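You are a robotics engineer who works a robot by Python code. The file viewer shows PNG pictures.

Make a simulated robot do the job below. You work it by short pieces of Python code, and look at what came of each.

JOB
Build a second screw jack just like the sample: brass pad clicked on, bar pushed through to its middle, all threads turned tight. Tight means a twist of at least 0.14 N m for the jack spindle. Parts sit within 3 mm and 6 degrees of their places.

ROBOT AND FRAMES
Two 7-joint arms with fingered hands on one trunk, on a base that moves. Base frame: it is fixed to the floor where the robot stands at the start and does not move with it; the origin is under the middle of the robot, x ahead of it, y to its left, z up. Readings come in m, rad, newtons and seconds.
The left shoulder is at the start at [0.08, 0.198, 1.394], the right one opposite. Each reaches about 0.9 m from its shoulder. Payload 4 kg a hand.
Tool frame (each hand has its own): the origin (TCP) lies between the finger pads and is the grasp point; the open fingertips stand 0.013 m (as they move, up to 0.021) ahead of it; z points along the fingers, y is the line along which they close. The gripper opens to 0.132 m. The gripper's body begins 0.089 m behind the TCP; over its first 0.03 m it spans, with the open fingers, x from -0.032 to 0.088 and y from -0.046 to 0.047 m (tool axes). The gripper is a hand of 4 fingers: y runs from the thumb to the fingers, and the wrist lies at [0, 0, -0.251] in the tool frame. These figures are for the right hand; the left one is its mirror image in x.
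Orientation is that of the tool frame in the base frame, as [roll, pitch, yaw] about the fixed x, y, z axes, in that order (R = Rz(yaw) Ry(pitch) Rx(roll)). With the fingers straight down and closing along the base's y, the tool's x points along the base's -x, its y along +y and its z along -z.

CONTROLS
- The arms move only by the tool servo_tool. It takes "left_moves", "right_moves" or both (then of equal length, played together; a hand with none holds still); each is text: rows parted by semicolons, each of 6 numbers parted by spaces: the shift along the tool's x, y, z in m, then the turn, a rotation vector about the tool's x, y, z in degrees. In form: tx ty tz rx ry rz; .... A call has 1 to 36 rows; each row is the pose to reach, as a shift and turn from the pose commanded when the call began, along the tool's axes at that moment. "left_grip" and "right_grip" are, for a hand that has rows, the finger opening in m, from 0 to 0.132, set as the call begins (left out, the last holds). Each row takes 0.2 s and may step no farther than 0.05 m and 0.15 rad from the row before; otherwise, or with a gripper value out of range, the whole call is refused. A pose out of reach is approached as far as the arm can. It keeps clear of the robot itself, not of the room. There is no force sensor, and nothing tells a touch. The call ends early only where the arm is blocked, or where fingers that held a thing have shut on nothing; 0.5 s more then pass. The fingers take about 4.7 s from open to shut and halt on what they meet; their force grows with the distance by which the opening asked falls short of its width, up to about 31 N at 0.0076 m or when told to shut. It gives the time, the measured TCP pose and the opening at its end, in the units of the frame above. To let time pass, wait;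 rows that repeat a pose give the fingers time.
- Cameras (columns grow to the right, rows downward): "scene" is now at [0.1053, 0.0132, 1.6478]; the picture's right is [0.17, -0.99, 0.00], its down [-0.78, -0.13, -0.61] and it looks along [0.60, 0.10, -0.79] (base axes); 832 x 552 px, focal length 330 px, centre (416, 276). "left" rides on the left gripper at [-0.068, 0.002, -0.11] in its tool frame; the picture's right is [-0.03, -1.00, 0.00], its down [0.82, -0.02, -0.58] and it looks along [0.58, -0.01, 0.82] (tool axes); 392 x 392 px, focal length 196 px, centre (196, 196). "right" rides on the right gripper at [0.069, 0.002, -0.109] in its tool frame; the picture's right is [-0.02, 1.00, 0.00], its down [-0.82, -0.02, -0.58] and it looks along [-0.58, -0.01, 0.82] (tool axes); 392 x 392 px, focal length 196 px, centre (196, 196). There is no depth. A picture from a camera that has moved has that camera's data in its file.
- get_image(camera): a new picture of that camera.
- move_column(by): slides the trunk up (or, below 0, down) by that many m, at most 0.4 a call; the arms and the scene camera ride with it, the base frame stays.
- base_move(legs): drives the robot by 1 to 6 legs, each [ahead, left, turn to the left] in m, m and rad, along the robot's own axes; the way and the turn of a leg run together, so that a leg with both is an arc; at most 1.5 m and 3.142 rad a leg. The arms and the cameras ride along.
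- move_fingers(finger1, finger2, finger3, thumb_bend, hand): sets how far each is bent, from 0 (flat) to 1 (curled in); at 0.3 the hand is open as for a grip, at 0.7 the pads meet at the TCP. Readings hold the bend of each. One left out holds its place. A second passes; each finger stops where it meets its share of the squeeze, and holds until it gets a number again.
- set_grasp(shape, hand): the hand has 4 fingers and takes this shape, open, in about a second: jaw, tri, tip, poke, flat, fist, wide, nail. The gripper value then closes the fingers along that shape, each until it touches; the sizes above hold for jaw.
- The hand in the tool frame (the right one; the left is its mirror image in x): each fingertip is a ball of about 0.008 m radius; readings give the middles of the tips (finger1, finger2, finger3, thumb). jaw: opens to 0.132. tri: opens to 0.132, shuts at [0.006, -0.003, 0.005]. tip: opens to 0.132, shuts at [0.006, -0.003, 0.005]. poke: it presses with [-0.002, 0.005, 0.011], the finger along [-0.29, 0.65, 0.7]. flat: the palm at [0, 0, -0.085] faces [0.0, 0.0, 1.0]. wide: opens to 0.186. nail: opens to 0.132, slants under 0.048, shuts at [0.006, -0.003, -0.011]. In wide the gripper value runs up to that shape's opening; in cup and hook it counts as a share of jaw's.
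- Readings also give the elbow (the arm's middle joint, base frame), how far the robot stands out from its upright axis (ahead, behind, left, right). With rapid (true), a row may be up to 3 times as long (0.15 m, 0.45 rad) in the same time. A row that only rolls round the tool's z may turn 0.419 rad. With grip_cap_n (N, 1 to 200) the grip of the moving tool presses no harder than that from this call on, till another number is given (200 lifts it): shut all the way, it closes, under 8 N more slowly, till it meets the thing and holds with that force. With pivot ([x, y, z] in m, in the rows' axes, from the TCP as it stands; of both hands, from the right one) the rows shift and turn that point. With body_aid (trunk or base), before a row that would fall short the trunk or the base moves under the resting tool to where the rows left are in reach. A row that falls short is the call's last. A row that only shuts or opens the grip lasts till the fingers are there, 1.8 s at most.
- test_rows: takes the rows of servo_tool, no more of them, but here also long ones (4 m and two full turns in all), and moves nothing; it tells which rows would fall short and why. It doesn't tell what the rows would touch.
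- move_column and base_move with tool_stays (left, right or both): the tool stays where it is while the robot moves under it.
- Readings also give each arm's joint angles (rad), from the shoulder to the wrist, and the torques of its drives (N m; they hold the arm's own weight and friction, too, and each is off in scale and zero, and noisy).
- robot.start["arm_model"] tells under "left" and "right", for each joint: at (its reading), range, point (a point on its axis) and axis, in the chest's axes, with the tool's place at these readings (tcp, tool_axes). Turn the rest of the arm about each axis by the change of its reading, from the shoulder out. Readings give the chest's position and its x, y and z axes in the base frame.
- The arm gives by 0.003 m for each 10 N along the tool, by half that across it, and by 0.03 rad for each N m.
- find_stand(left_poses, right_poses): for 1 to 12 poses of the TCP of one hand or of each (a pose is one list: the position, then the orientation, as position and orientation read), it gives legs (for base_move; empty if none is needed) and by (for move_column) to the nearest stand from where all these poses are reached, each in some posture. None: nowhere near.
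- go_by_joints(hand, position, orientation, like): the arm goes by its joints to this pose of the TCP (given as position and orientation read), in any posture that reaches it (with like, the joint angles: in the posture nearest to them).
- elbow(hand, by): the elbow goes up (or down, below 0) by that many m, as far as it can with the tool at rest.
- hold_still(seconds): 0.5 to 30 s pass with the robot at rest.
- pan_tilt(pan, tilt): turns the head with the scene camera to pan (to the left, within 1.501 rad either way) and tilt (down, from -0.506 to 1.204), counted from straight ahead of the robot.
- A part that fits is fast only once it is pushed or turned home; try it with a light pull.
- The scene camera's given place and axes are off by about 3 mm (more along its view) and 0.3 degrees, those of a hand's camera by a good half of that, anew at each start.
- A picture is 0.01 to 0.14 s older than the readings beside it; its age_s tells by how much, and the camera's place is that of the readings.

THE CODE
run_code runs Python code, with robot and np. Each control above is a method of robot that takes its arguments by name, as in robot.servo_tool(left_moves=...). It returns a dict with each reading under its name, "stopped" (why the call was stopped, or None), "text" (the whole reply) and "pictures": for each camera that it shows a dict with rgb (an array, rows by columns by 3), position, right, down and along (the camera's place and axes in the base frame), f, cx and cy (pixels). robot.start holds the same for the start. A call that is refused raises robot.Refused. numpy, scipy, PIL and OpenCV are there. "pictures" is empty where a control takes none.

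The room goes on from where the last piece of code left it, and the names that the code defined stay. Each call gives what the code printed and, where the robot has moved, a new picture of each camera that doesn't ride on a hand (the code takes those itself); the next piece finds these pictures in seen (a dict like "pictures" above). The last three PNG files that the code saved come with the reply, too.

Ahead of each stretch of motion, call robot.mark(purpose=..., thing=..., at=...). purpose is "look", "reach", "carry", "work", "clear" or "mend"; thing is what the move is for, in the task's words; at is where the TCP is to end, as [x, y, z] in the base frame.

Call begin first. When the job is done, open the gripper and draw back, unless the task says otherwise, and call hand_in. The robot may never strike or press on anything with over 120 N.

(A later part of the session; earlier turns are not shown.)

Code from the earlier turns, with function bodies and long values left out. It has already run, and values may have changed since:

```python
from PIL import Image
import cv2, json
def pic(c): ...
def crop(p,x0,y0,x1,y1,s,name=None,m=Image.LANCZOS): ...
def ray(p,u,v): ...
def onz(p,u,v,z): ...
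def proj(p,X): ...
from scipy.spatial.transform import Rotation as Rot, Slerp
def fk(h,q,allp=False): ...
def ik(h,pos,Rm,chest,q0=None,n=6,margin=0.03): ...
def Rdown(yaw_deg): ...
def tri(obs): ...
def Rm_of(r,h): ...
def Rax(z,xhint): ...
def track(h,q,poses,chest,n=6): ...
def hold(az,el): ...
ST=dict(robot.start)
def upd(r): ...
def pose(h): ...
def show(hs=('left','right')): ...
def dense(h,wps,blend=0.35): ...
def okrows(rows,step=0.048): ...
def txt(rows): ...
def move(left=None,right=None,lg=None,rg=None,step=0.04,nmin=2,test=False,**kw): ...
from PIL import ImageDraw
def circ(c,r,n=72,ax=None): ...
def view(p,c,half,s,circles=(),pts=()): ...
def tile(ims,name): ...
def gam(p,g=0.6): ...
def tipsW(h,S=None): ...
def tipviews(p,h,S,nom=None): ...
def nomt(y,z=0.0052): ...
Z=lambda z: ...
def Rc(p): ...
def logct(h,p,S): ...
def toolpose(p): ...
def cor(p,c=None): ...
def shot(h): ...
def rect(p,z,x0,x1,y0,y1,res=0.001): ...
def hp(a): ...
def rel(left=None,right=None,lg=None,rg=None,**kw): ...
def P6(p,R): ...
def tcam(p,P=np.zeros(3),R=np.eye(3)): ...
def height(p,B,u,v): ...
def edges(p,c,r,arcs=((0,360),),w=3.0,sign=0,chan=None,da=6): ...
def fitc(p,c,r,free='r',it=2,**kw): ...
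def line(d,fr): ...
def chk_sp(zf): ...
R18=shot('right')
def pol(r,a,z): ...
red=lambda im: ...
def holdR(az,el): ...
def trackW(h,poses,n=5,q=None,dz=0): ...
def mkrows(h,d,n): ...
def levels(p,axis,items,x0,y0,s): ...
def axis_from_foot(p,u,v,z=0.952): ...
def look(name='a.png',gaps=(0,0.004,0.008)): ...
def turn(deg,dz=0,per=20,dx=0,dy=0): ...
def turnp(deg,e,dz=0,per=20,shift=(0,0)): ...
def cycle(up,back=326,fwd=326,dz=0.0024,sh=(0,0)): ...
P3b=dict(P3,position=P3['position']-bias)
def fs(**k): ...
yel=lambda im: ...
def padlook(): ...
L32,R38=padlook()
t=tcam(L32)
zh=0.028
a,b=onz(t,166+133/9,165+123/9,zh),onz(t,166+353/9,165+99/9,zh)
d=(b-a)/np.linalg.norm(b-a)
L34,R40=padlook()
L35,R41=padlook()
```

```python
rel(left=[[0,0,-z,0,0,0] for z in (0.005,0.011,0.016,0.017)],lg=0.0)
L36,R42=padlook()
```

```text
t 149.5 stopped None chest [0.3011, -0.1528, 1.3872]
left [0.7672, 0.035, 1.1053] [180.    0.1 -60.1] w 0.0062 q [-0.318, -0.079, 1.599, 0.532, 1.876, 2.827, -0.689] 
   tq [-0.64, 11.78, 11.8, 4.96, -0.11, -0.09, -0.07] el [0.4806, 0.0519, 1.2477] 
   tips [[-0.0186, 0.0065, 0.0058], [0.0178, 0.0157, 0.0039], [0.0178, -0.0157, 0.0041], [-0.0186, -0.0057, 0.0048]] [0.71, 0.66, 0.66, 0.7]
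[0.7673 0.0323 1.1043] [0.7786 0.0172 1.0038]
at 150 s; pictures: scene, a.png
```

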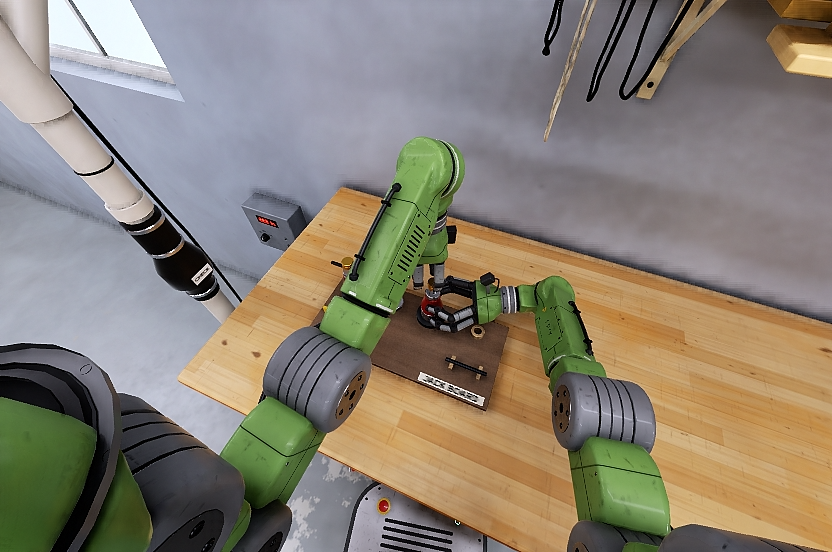

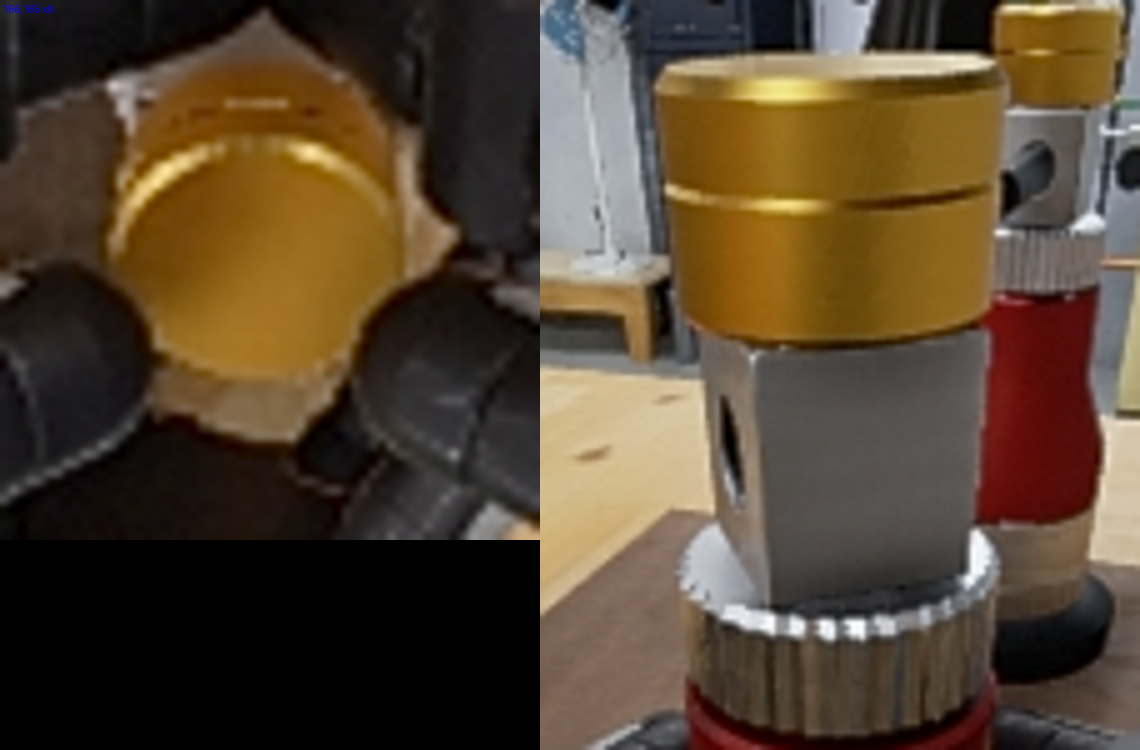

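```python
r=upd(robot.move_fingers(hand='left',finger1=0.69,thumb_bend=0.69,finger2=0.715,finger3=0.715));show('left')
if abs(ST['left_fingertips'][1][1])<0.009:
    rel(left=[[0,0,z,0,0,0] for z in (0.005,0.009,0.0125)])
L37,R43=padlook()
tile([crop(gam(p,.8),150,0,240,100,6,None,Image.BICUBIC) for p in (R42,R43)],'b.png')
```

```text
t 152.8 stopped None chest [0.3011, -0.1528, 1.3872]
left [0.7671, 0.035, 1.1049] [179.9   0.1 -60.1] w 0.0052 q [-0.318, -0.079, 1.599, 0.532, 1.876, 2.829, -0.689] 
   tq [-0.24, 12.13, 12.26, 5.49, -0.01, -0.09, -0.11] el [0.4806, 0.0519, 1.2477] 
   tips [[-0.0179, 0.0096, 0.0049], [0.0181, 0.0067, 0.0048], [0.0176, -0.0076, 0.0049], [-0.0191, -0.0103, 0.006]] [0.69, 0.7, 0.7, 0.69]
t 153.9 stopped None chest [0.2983, -0.1542, 1.3872]
left [0.7692, 0.0339, 1.0993] [-179.7   -0.7  -60. ] w 0.0048 q [-0.312, -0.086, 1.566, 0.579, 1.897, 2.813, -0.675] 
   tq [-0.01, 5.06, 4.1, 0.58, -0.23, -0.51, -0.09] el [0.4795, 0.0499, 1.2393] 
   tips [[-0.0179, 0.0096, 0.0049], [0.0182, 0.0056, 0.0039], [0.0181, -0.0064, 0.0043], [-0.0197, -0.01, 0.0047]] [0.69, 0.71, 0.71, 0.68]
[0.768  0.0339 1.0985] [0.7784 0.0171 1.004 ]
at 154 s; pictures: scene, a.png, b.png
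```

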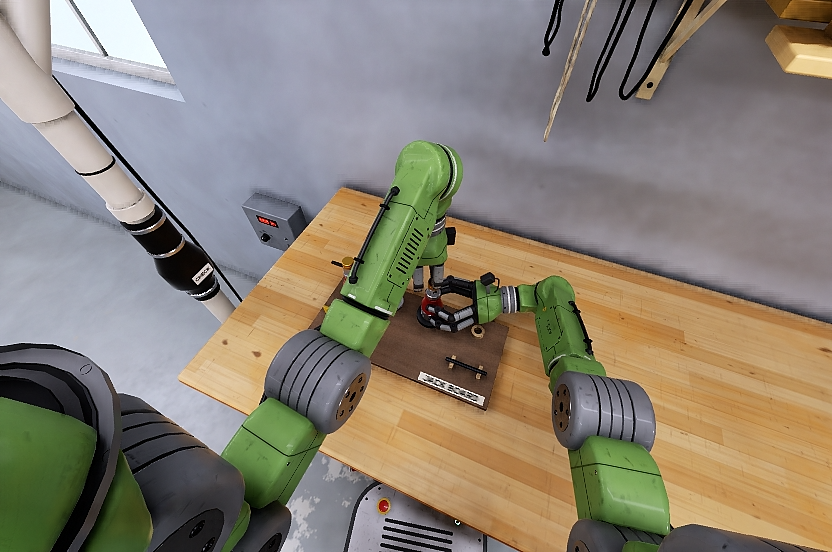

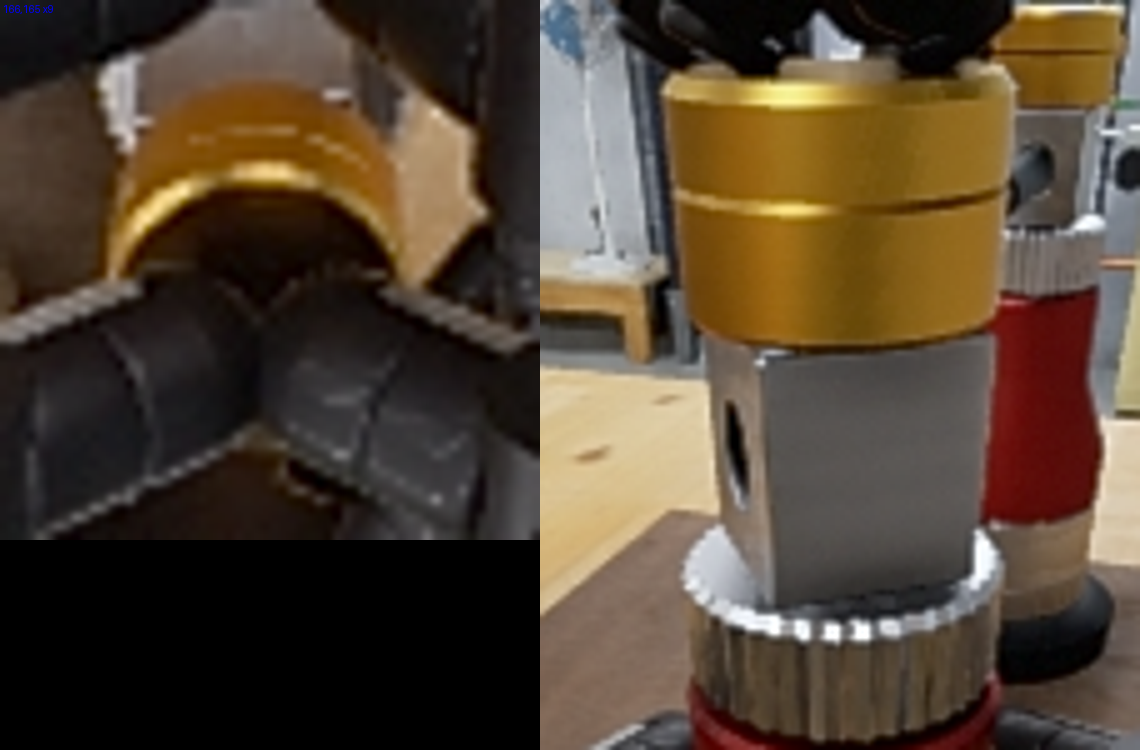

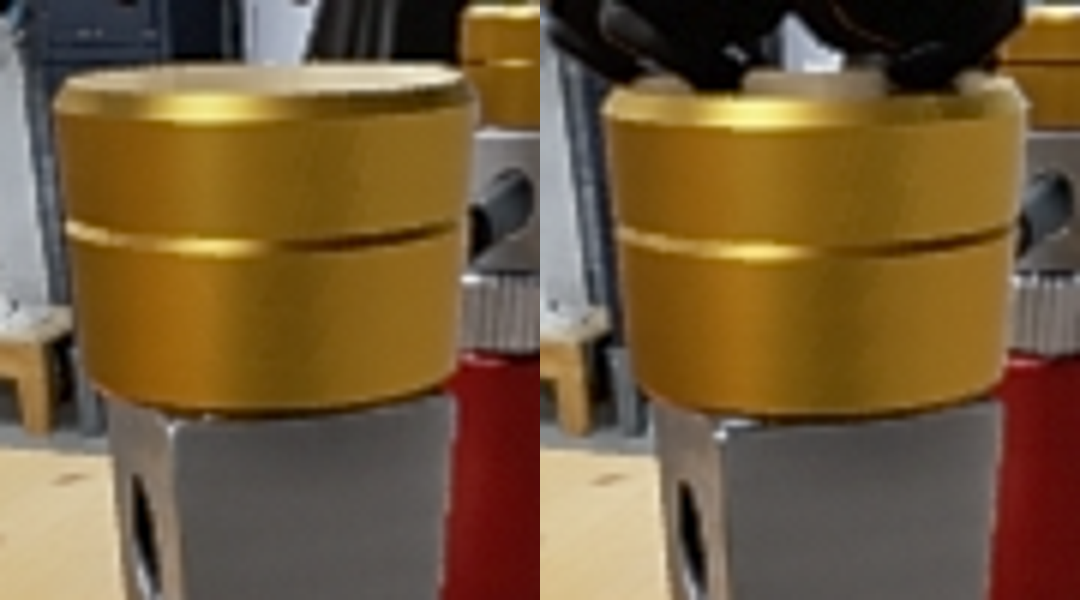

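```python
Lw=[((0.767,0.037,1.104),Rdown(300)),((0.754,0.057,1.101),Rdown(303)),((0.724,0.04,1.074),Rdown(335)),((0.706,-0.04,1.064),Rdown(392)),((0.689,-0.118,1.008),Rdown(453))]
ST['left_position']=[0.7675,0.034,1.092];ST['left_orientation']=list(np.radians([180,0.1,-60.1]))   # commanded pose while pressing
tt=move(left=Lw,test=True)['text']
if tt.startswith('every'):
    robot.mark(purpose='reach',thing='bar',at=[0.689,-0.12,0.97])
    move(left=Lw,lg=0.024)
    L38=shot('left');R44=shot('right');print(toolpose(L38)[0],toolpose(R44)[0])
    crop(gam(L38,.7),106,60,286,260,5,'l.png',Image.BICUBIC);crop(gam(R44,.8),0,0,392,392,2.5,'r.png')
```

```text
24 rows: every row is in reach
left fingertips at the last pose, as now bent (base frame): [[0.702, -0.135, 1.002], [0.696, -0.1, 1.003], [0.683, -0.1, 1.003], [0.682, -0.138, 1.002]]
24 rows
t 159.3 stopped None chest [0.3006, -0.1539, 1.3875]
left [0.6907, -0.1186, 1.0073] [179.9   0.1  93.2] w 0.024 q [-0.71, -0.204, 1.1, 1.175, 1.827, 2.88, 2.332] 
   tq [0.08, 9.7, 11.05, 4.97, 0.07, -0.01, -0.06] el [0.4305, 0.0049, 1.1449] 
   tips [[-0.0185, 0.0197, 0.0054], [0.018, 0.0205, 0.0052], [0.0171, -0.0205, 0.0055], [-0.0191, -0.0201, 0.0047]] [0.63, 0.63, 0.63, 0.62]
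[ 0.6907 -0.1208  1.0082] [0.7781 0.0187 1.0062]
at 159 s; pictures: scene, l.png, r.png
```

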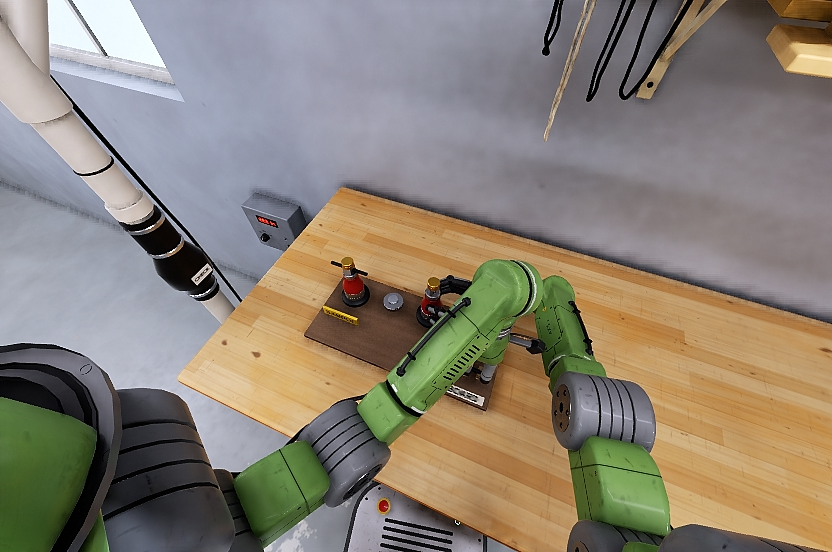

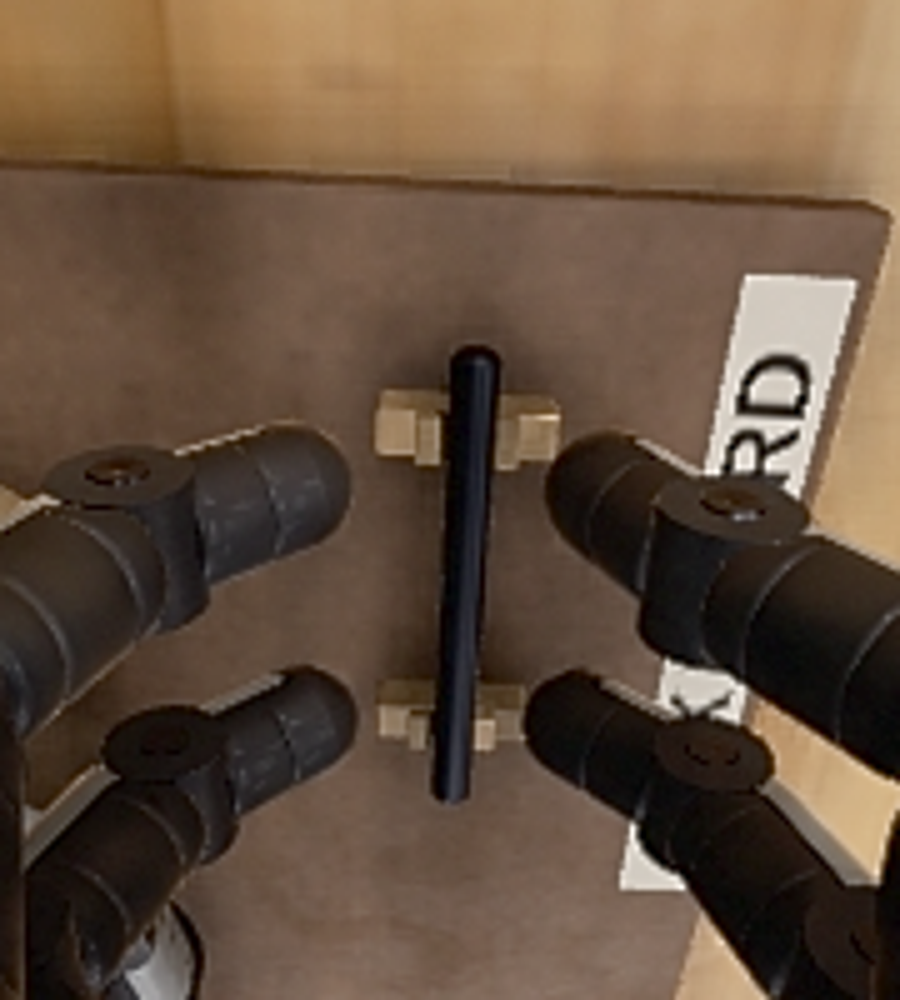

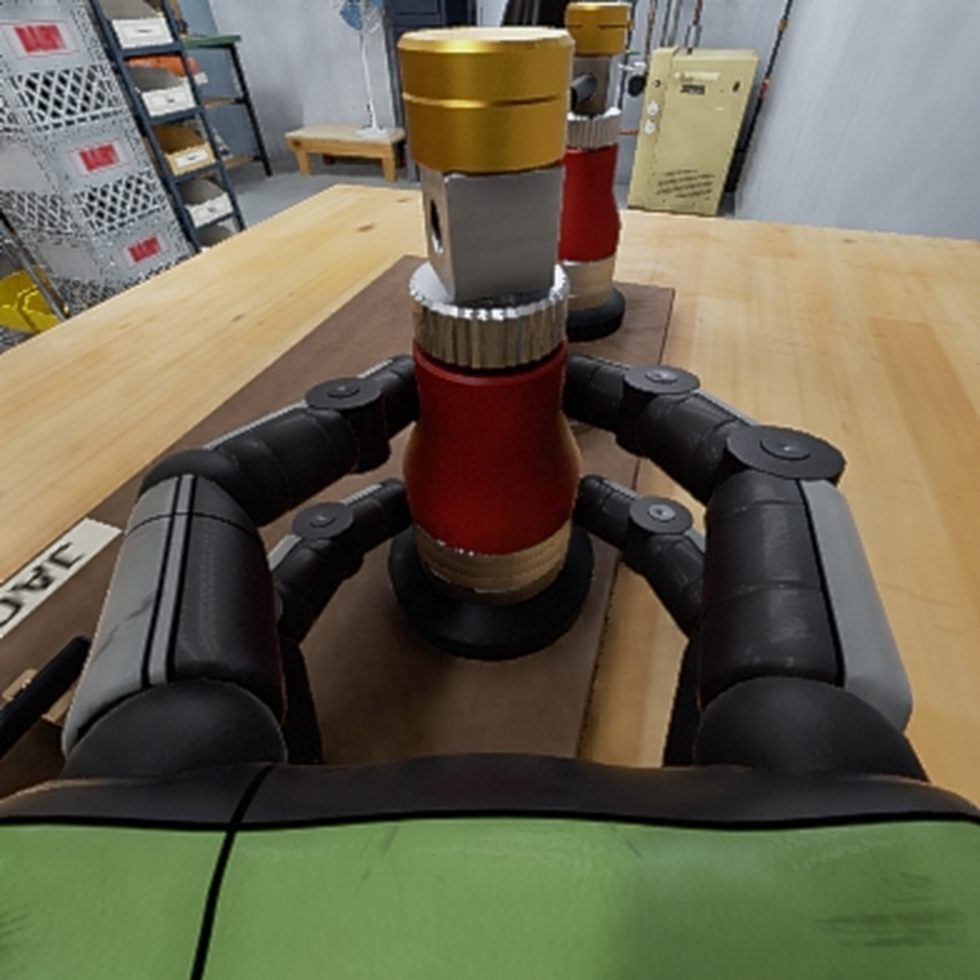

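```python
t=tcam(L38);U=lambda u,v:(106+u/5,60+v/5)
print('left end',tri([(L38,*U(451,788)),(R18,248+222/15,230+432/15),(P3b,446.3,359.3)]),tri([(L38,*U(451,788)),(R44,86/2.5,645/2.5)]))
for z in (0.038,0.041,0.044):
    a,b=onz(t,*U(476,355),z),onz(t,*U(451,788),z);print(z,a,b,np.linalg.norm(a-b),'dia',np.linalg.norm(onz(t,*U(445,520),z)-onz(t,*U(491,522),z)))
z=0.041
print('rests',[onz(t,*U(*uv),z).round(4) for uv in [(420,412),(418,463),(411,712),(409,747)]])
print('base',[onz(t,*U(*uv),0.046).round(4) for uv in [(377,402),(375,453),(378,698),(377,735)]])
tile([view(gam(L38,.7),(200,143),22,13),view(gam(L38,.7),(197,205),22,13)],'a.png');crop(gam(R44,.6),0,245,50,315,12,'b.png',Image.BICUBIC)
```

```text
left end (array([ 0.6853, -0.0523,  0.9622]), [array([-0.72,  1.43]), array([ 0.6 , -0.91]), array([-0.14,  0.12])]) (array([ 0.6837, -0.0531,  0.9638]), [array([0.94, 1.95]), array([0.44, 3.19])])
0.038 [-0.0243 -0.004   0.038 ] [ 0.0609 -0.0026  0.038 ] 0.08514804727741387 dia 0.007550615941132345
0.041 [-0.0233 -0.0041  0.041 ] [ 0.0635 -0.0027  0.041 ] 0.0868958867057802 dia 0.007705607918897442
0.044 [-0.0224 -0.0042  0.044 ] [ 0.0662 -0.0028  0.044 ] 0.08864372613414653 dia 0.00786059989666254
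rests [array([-0.0143,  0.0042,  0.041 ]), array([-0.0058,  0.0045,  0.041 ]), array([0.0445, 0.0054, 0.041 ]), array([0.0531, 0.0058, 0.041 ])]
base [array([-0.0139,  0.0113,  0.046 ]), array([-0.0053,  0.0117,  0.046 ]), array([0.045, 0.012, 0.046]), array([0.0542, 0.0124, 0.046 ])]
at 159 s; pictures: a.png, b.png
```

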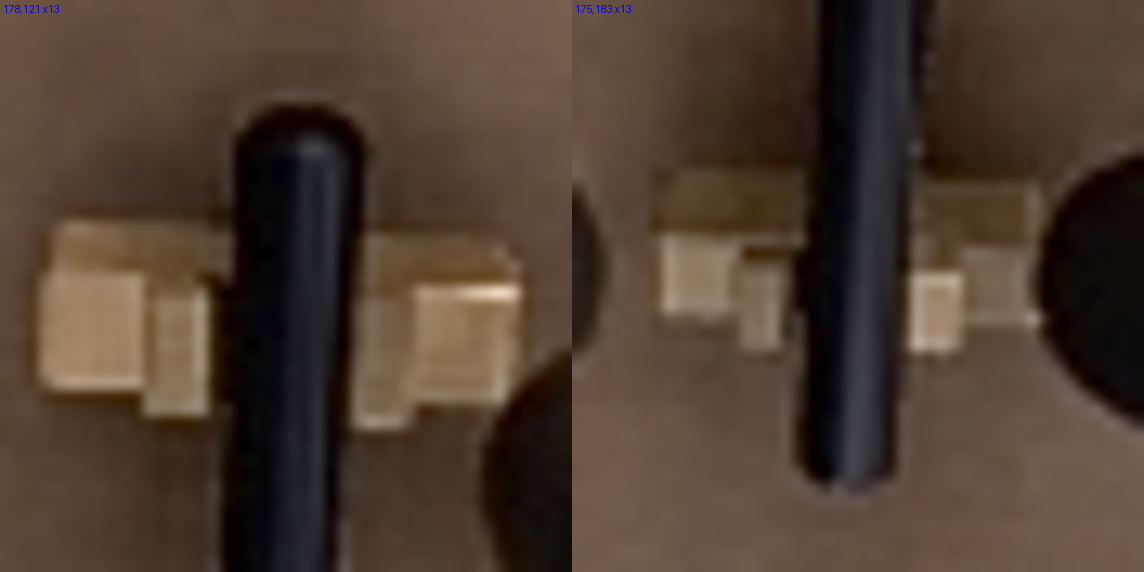

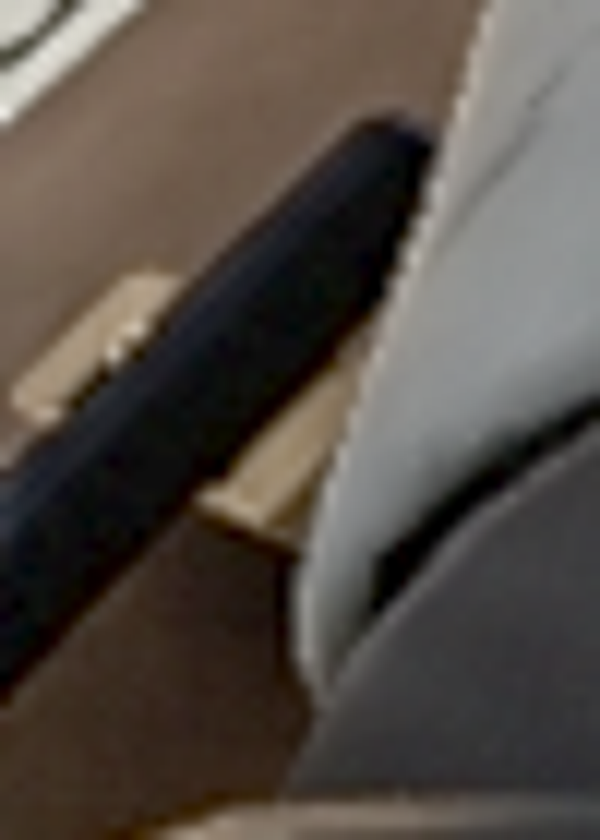

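```python
rel(left=line([0.0199,-0.0033,0.039,0,0,0.9],(0.15,0.4,0.7,0.9,1)),lg=0.02)
L39=shot('left');R45=shot('right');print(toolpose(L39)[0])
crop(gam(L39,.6),136,90,256,260,6,'l.png',Image.BICUBIC);crop(gam(R45,.6),0,215,60,315,9,'b.png',Image.BICUBIC)
```

```text
t 160.6 stopped None chest [0.3005, -0.1528, 1.3883]
left [0.6872, -0.098, 0.9689] [179.9   0.   92.3] w 0.0212 q [-0.667, -0.25, 1.007, 1.237, 2.042, 2.644, 2.485] 
   tq [-0.12, 9.29, 11.36, 5.51, -0.03, -0.16, -0.09] el [0.4146, 0.0205, 1.1303] 
   tips [[-0.0178, 0.0181, 0.0043], [0.0177, 0.0169, 0.0048], [0.0185, -0.0177, 0.0051], [-0.0193, -0.018, 0.0052]] [0.64, 0.64, 0.64, 0.63]
[ 0.6876 -0.0998  0.9692]
at 161 s; pictures: scene, l.png, b.png
```

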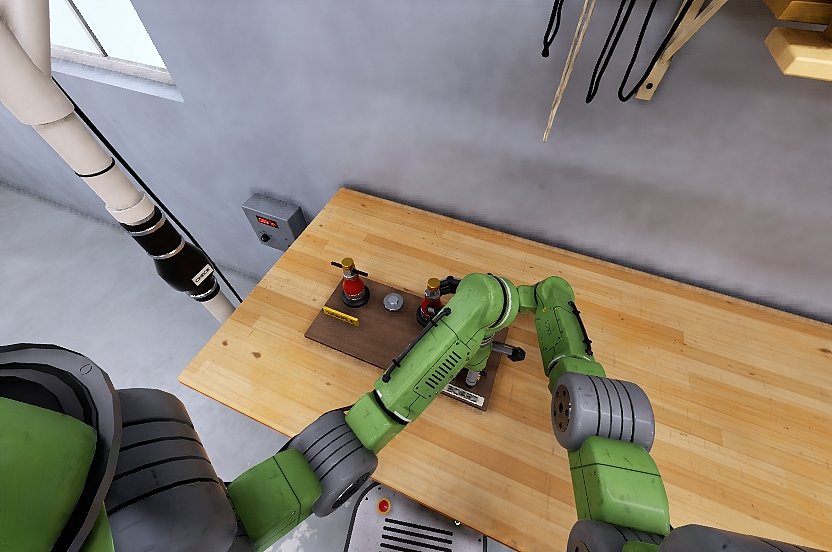

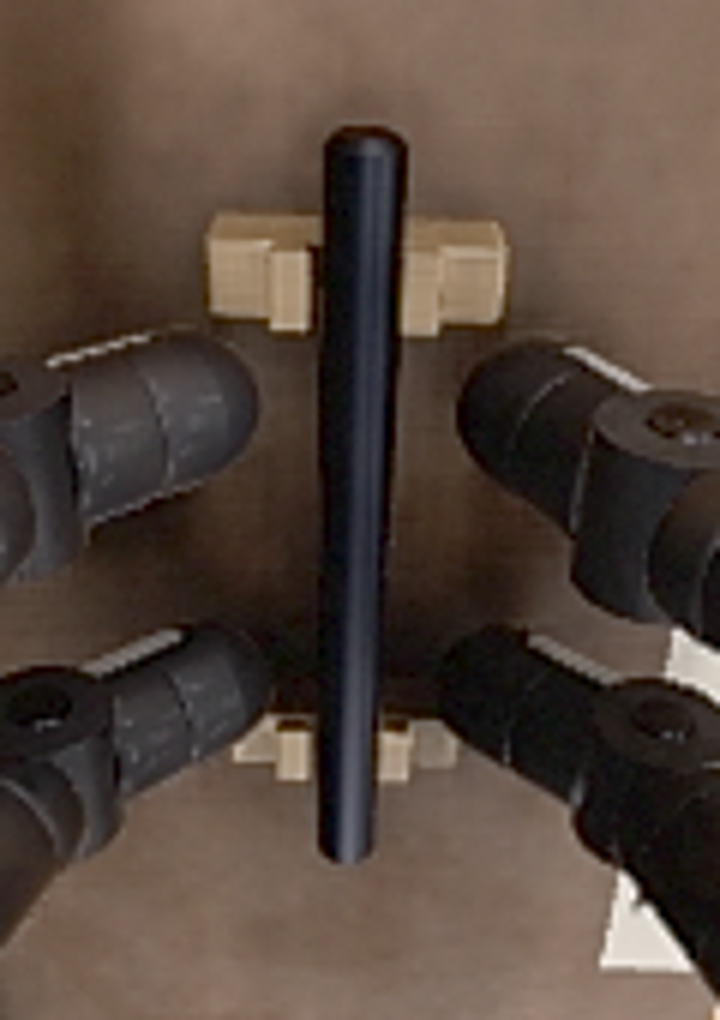

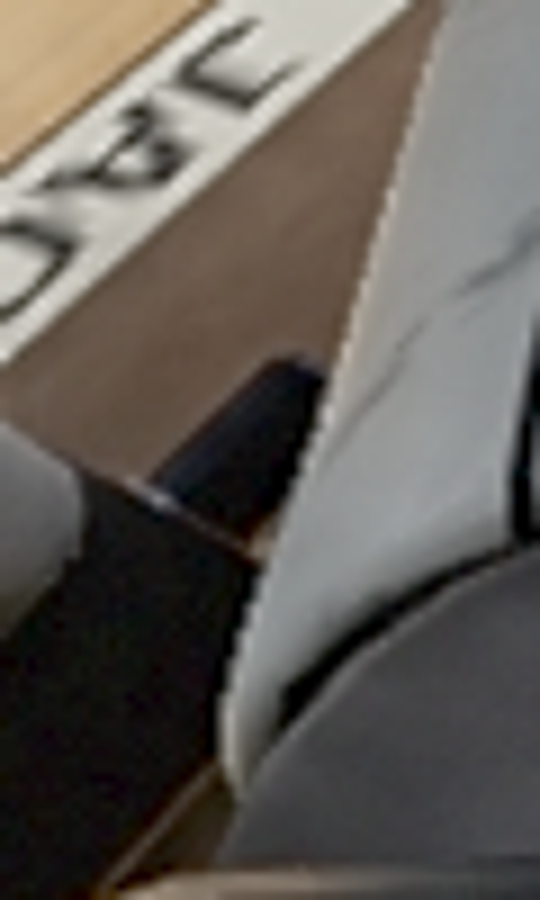

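```python
t=tcam(L39);Rz=Rot.from_euler('z',0.9,degrees=True).as_matrix();t0=tcam(L38,P=-Rz.T@np.array([0.0199,-0.0033,0.039]),R=Rz.T);V=lambda u,v:(136+u/6,90+v/6)
print('cheek near',tri([(t,*V(289,331)),(t0,178+177/13,121+417/13)]));print('cheek far',tri([(t,*V(294,780)),(t0,175+(762-572)/13,183+351/13)]))
for z in (0.003,0.005,0.007):
    a,b=onz(t,*V(366,135),z),onz(t,*V(346,848),z);print(z,a,b,np.linalg.norm(a-b),'dia',np.linalg.norm(onz(t,*V(321,400),z)-onz(t,*V(396,402),z)),'cheeks',[onz(t,*V(*uv),z)[0].round(4) for uv in [(289,249),(289,331),(294,731),(294,780)]])
```

```text
cheek near (array([-0.0327,  0.0062, -0.0146]), [array([-0.58,  0.68]), array([ 0.41, -0.46])])
cheek far (array([0.0501, 0.0073, 0.022 ]), [array([0.4 , 0.26]), array([-0.31, -0.21])])
0.003 [-0.0446 -0.0002  0.003 ] [ 0.0445 -0.0001  0.003 ] 0.08903792415553431 dia 0.007611101421758856 cheeks [np.float64(-0.0343), np.float64(-0.0263), np.float64(0.0245), np.float64(0.0326)]
0.005 [-0.0441 -0.0002  0.005 ] [ 0.0465 -0.0002  0.005 ] 0.09064006741226585 dia 0.007748055140467188 cheeks [np.float64(-0.0337), np.float64(-0.0256), np.float64(0.0262), np.float64(0.0344)]
0.007 [-0.0437 -0.0002  0.007 ] [ 0.0485 -0.0002  0.007 ] 0.0922422106689974 dia 0.00788500885917552 cheeks [np.float64(-0.0331), np.float64(-0.0248), np.float64(0.0278), np.float64(0.0362)]
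at 161 s; pictures: none, as the robot has not moved
```

```python
rel(left=[[-0.0003,0,0.0005,0,0,0]]*3,lg=0.0,grip_cap_n=14)
L40=shot('left')
robot.mark(purpose='carry',thing='bar',at=[0.732,-0.018,1.066])
rel(left=[[0,0,-z,0,0,0] for z in (0.0,0.003,0.008,0.015)])
L41=shot('left')
tile([crop(gam(p,.6),146,90,246,250,5,None,Image.BICUBIC) for p in (L40,L41)],'a.png')
```

```text
t 162.7 stopped None chest [0.3004, -0.1528, 1.3883]
left [0.6868, -0.0989, 0.9667] [179.9   0.   92.3] w 0.0001 q [-0.668, -0.246, 0.998, 1.241, 2.047, 2.639, 2.492] 
   tq [-0.12, 9.62, 10.85, 5.55, 0.0, -0.08, -0.09] el [0.4186, 0.0178, 1.1277] 
   tips [[-0.0181, 0.0057, 0.0051], [0.0177, 0.007, 0.0052], [0.0176, -0.0053, 0.0045], [-0.0184, -0.0063, 0.0066]] [0.71, 0.7, 0.71, 0.7]
t 164.0 stopped None chest [0.3004, -0.1527, 1.3883]
left [0.6875, -0.0987, 0.9825] [179.9   0.   92.2] w 0.0001 q [-0.67, -0.265, 1.07, 1.21, 1.998, 2.695, 2.443] 
   tq [-0.35, 10.23, 10.88, 5.59, -0.01, -0.03, -0.08] el [0.4193, 0.0182, 1.1375] 
   tips [[-0.0183, 0.0032, 0.0058], [0.018, 0.0066, 0.0045], [0.0179, -0.0024, 0.0038], [-0.0184, -0.005, 0.0048]] [0.72, 0.71, 0.72, 0.7]
at 164 s; pictures: scene, a.png
```

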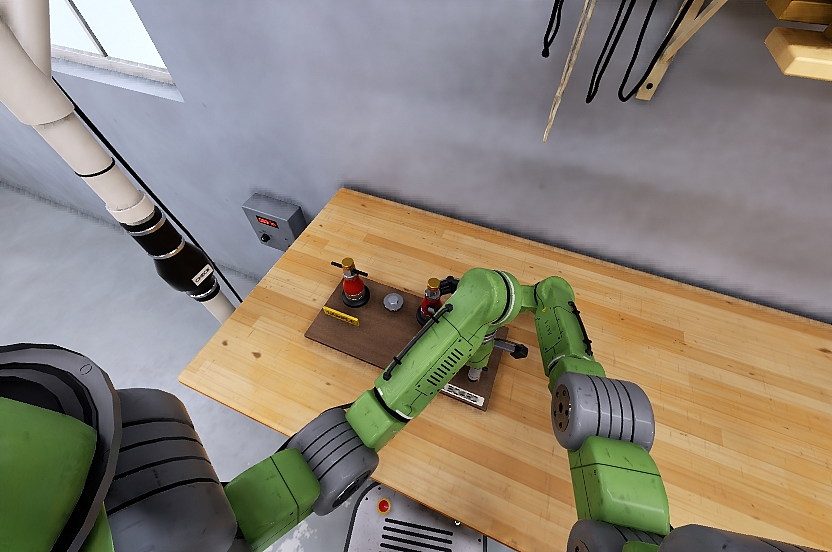

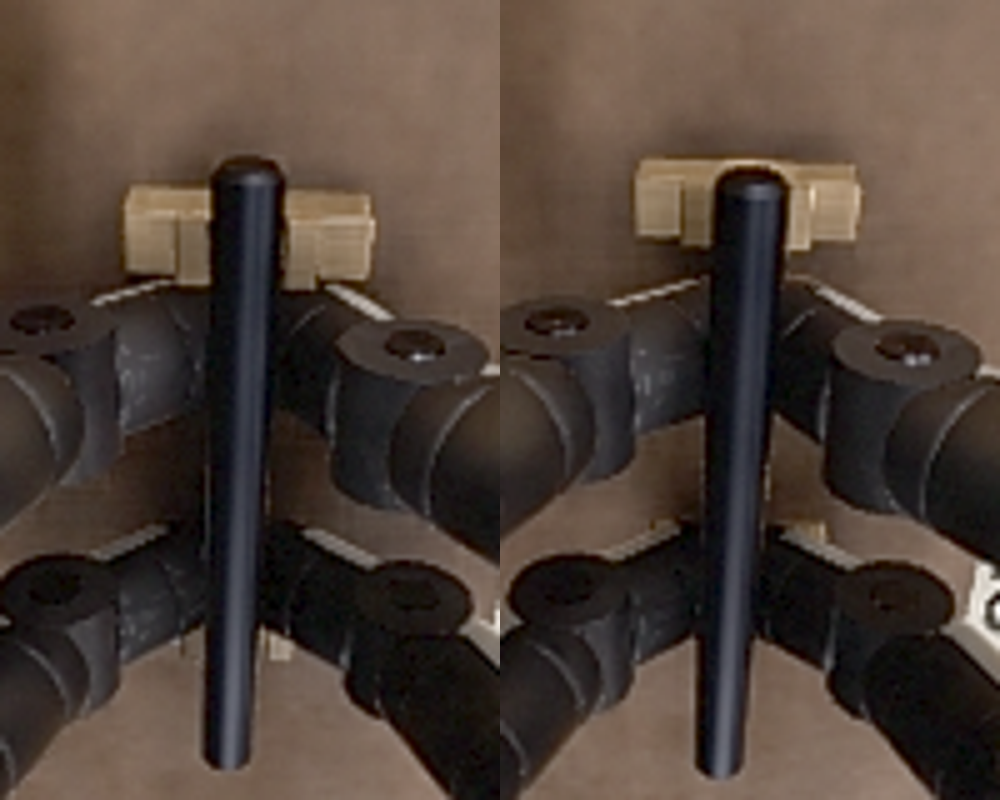

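```python
t=tcam(L41);W=lambda u,v:(146+u/5,90+v/5)
for z in (-0.007,-0.005,-0.003,-0.001):
    a,b=onz(t,*W(250,175),z),onz(t,*W(219,765),z);print(z,a,b,np.linalg.norm(a-b))
# fingertip outline in the left tool frame, from the right camera (pad pinch)
def tiprect(pR,pL,x=0.018,res=0.0001):
    P,R=toolpose(pL);P=0.5*(P+np.array(pL['S']['left_position']))
    ys=np.arange(0.04,-0.04,-res);zs=np.arange(-0.008,0.026,res);Zz,Y=np.meshgrid(zs,ys,indexing='ij')
    uv=proj(pR,P+np.stack([0*Y+x,Y,Zz],-1)@R.T).astype(np.float32)-.5
    im=Image.fromarray(cv2.remap(gam(pR,.6)['rgb'],uv[...,0],uv[...,1],cv2.INTER_CUBIC));d=ImageDraw.Draw(im)
    for z in range(-5,26,5):d.line([0,(z+8)*10,800,(z+8)*10],fill=(0,255,0));d.text((2,(z+8)*10),str(z),fill=(255,0,0))
    return im
a,b=tiprect(R40,L34),tiprect(R41,L35);o=Image.new('RGB',(800,680));o.paste(a,(0,0));o.paste(b,(0,340));o.save('a.png')
```

```text
-0.007 [-0.0408  0.0002 -0.007 ] [ 0.0468  0.0027 -0.007 ] 0.08766218926307354
-0.005 [-0.0402  0.0002 -0.005 ] [ 0.0491  0.0027 -0.005 ] 0.08939552537432444
-0.003 [-0.0397  0.0002 -0.003 ] [ 0.0514  0.0027 -0.003 ] 0.09112886148557534
-0.001 [-0.0391  0.0002 -0.001 ] [ 0.0537  0.0028 -0.001 ] 0.09286219759682622
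at 164 s; pictures: a.png
```

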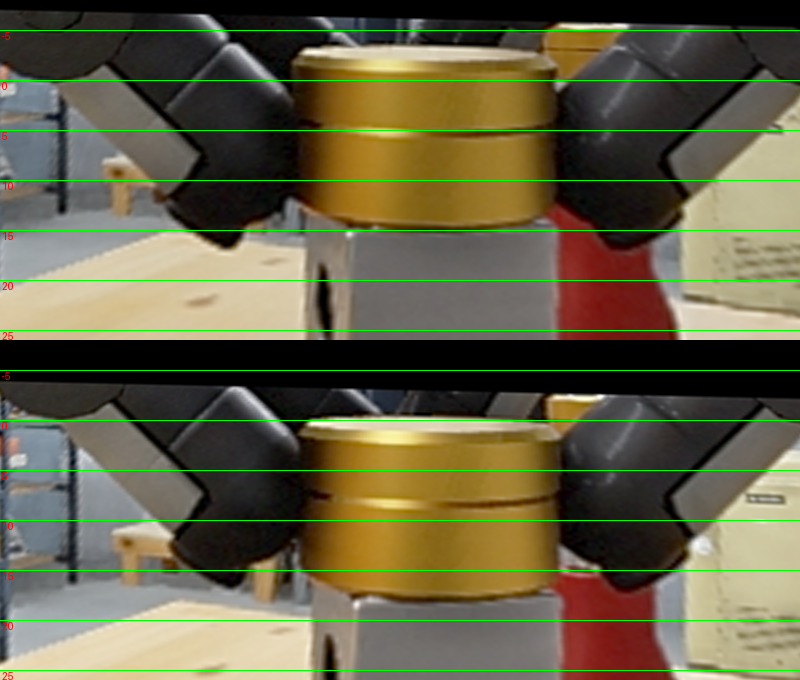

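```python
Lw=[((0.689,-0.09,1.04),Rdown(88)),((0.704,-0.045,1.062),Rdown(50)),((0.7225,-0.0235,1.058),Rdown(40.1))]
tt=move(left=Lw,test=True)['text']
if tt.startswith('every'):
    move(left=Lw,nmin=14)
    L42=shot('left');R46=shot('right');print(toolpose(L42)[0],toolpose(R46)[0])
    crop(gam(L42,.6),136,105,256,305,5,'l.png',Image.BICUBIC);crop(gam(R46,.7),0,0,260,200,4.5,'r.png',Image.BICUBIC)
```

```text
9 rows: every row is in reach
left fingertips at the last pose, as now bent (base frame): [[0.711, -0.038, 1.053], [0.739, -0.016, 1.053], [0.734, -0.009, 1.054], [0.704, -0.032, 1.053]]
14 rows
t 167.3 stopped None chest [0.3013, -0.1521, 1.3869]
left [0.7226, -0.0219, 1.0574] [179.9   0.   40.2] w 0.0001 q [-0.464, -0.349, 1.602, 0.771, 1.972, 2.724, 1.302] 
   tq [-0.77, 9.33, 12.58, 5.92, -0.12, 0.0, -0.04] el [0.4355, 0.0351, 1.2103] 
   tips [[-0.0183, 0.0032, 0.0058], [0.0184, 0.0035, 0.0052], [0.0178, -0.0008, 0.0047], [-0.0184, -0.005, 0.0048]] [0.72, 0.72, 0.73, 0.7]
[ 0.7212 -0.0259  1.0584] [0.7783 0.019  1.0061]
at 167 s; pictures: scene, l.png, r.png
```

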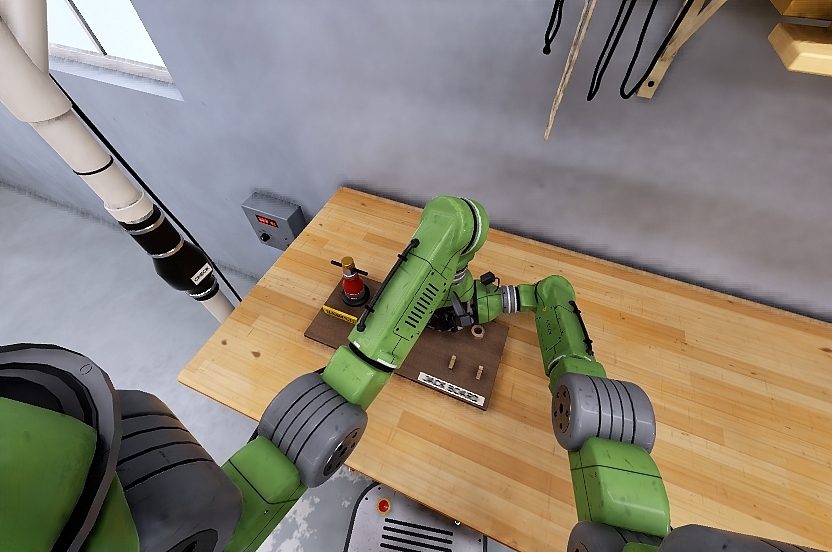

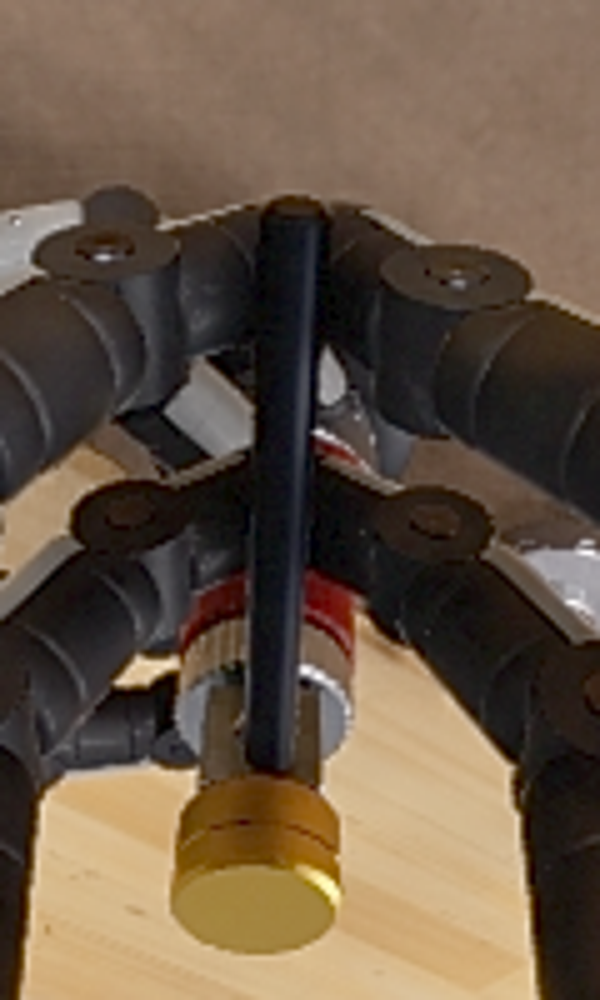

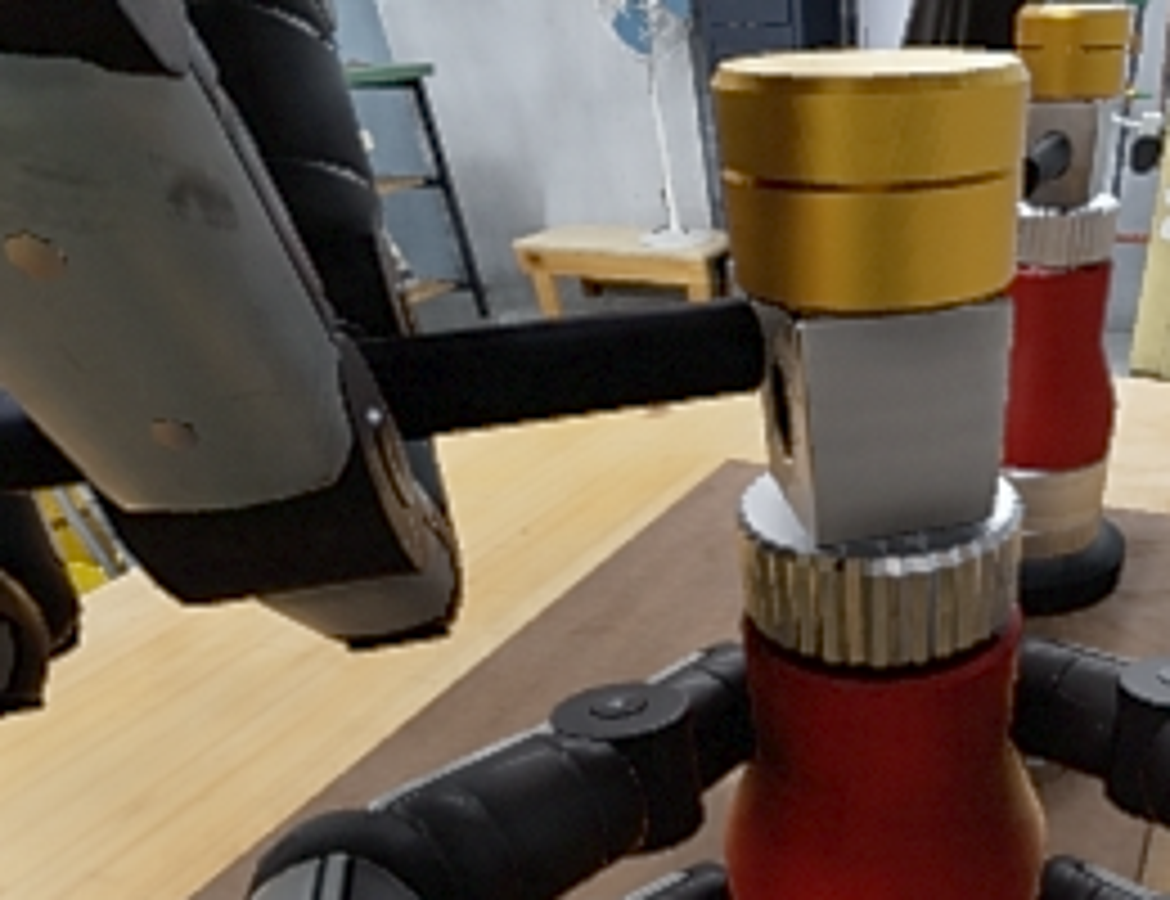

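```python
L43=shot('left');R47=shot('right')
tile([crop(gam(L43,.5),166,222,212,300,12,None,Image.BICUBIC),crop(gam(L43,.5),175,135,215,213,12,None,Image.BICUBIC)],'l.png')
crop(gam(R47,.6),130,55,230,130,11,'r.png',Image.BICUBIC);crop(gam(R47,.5),0,55,180,130,6,'b.png',Image.BICUBIC)
```

```text
at 167 s; pictures: l.png, r.png, b.png
```

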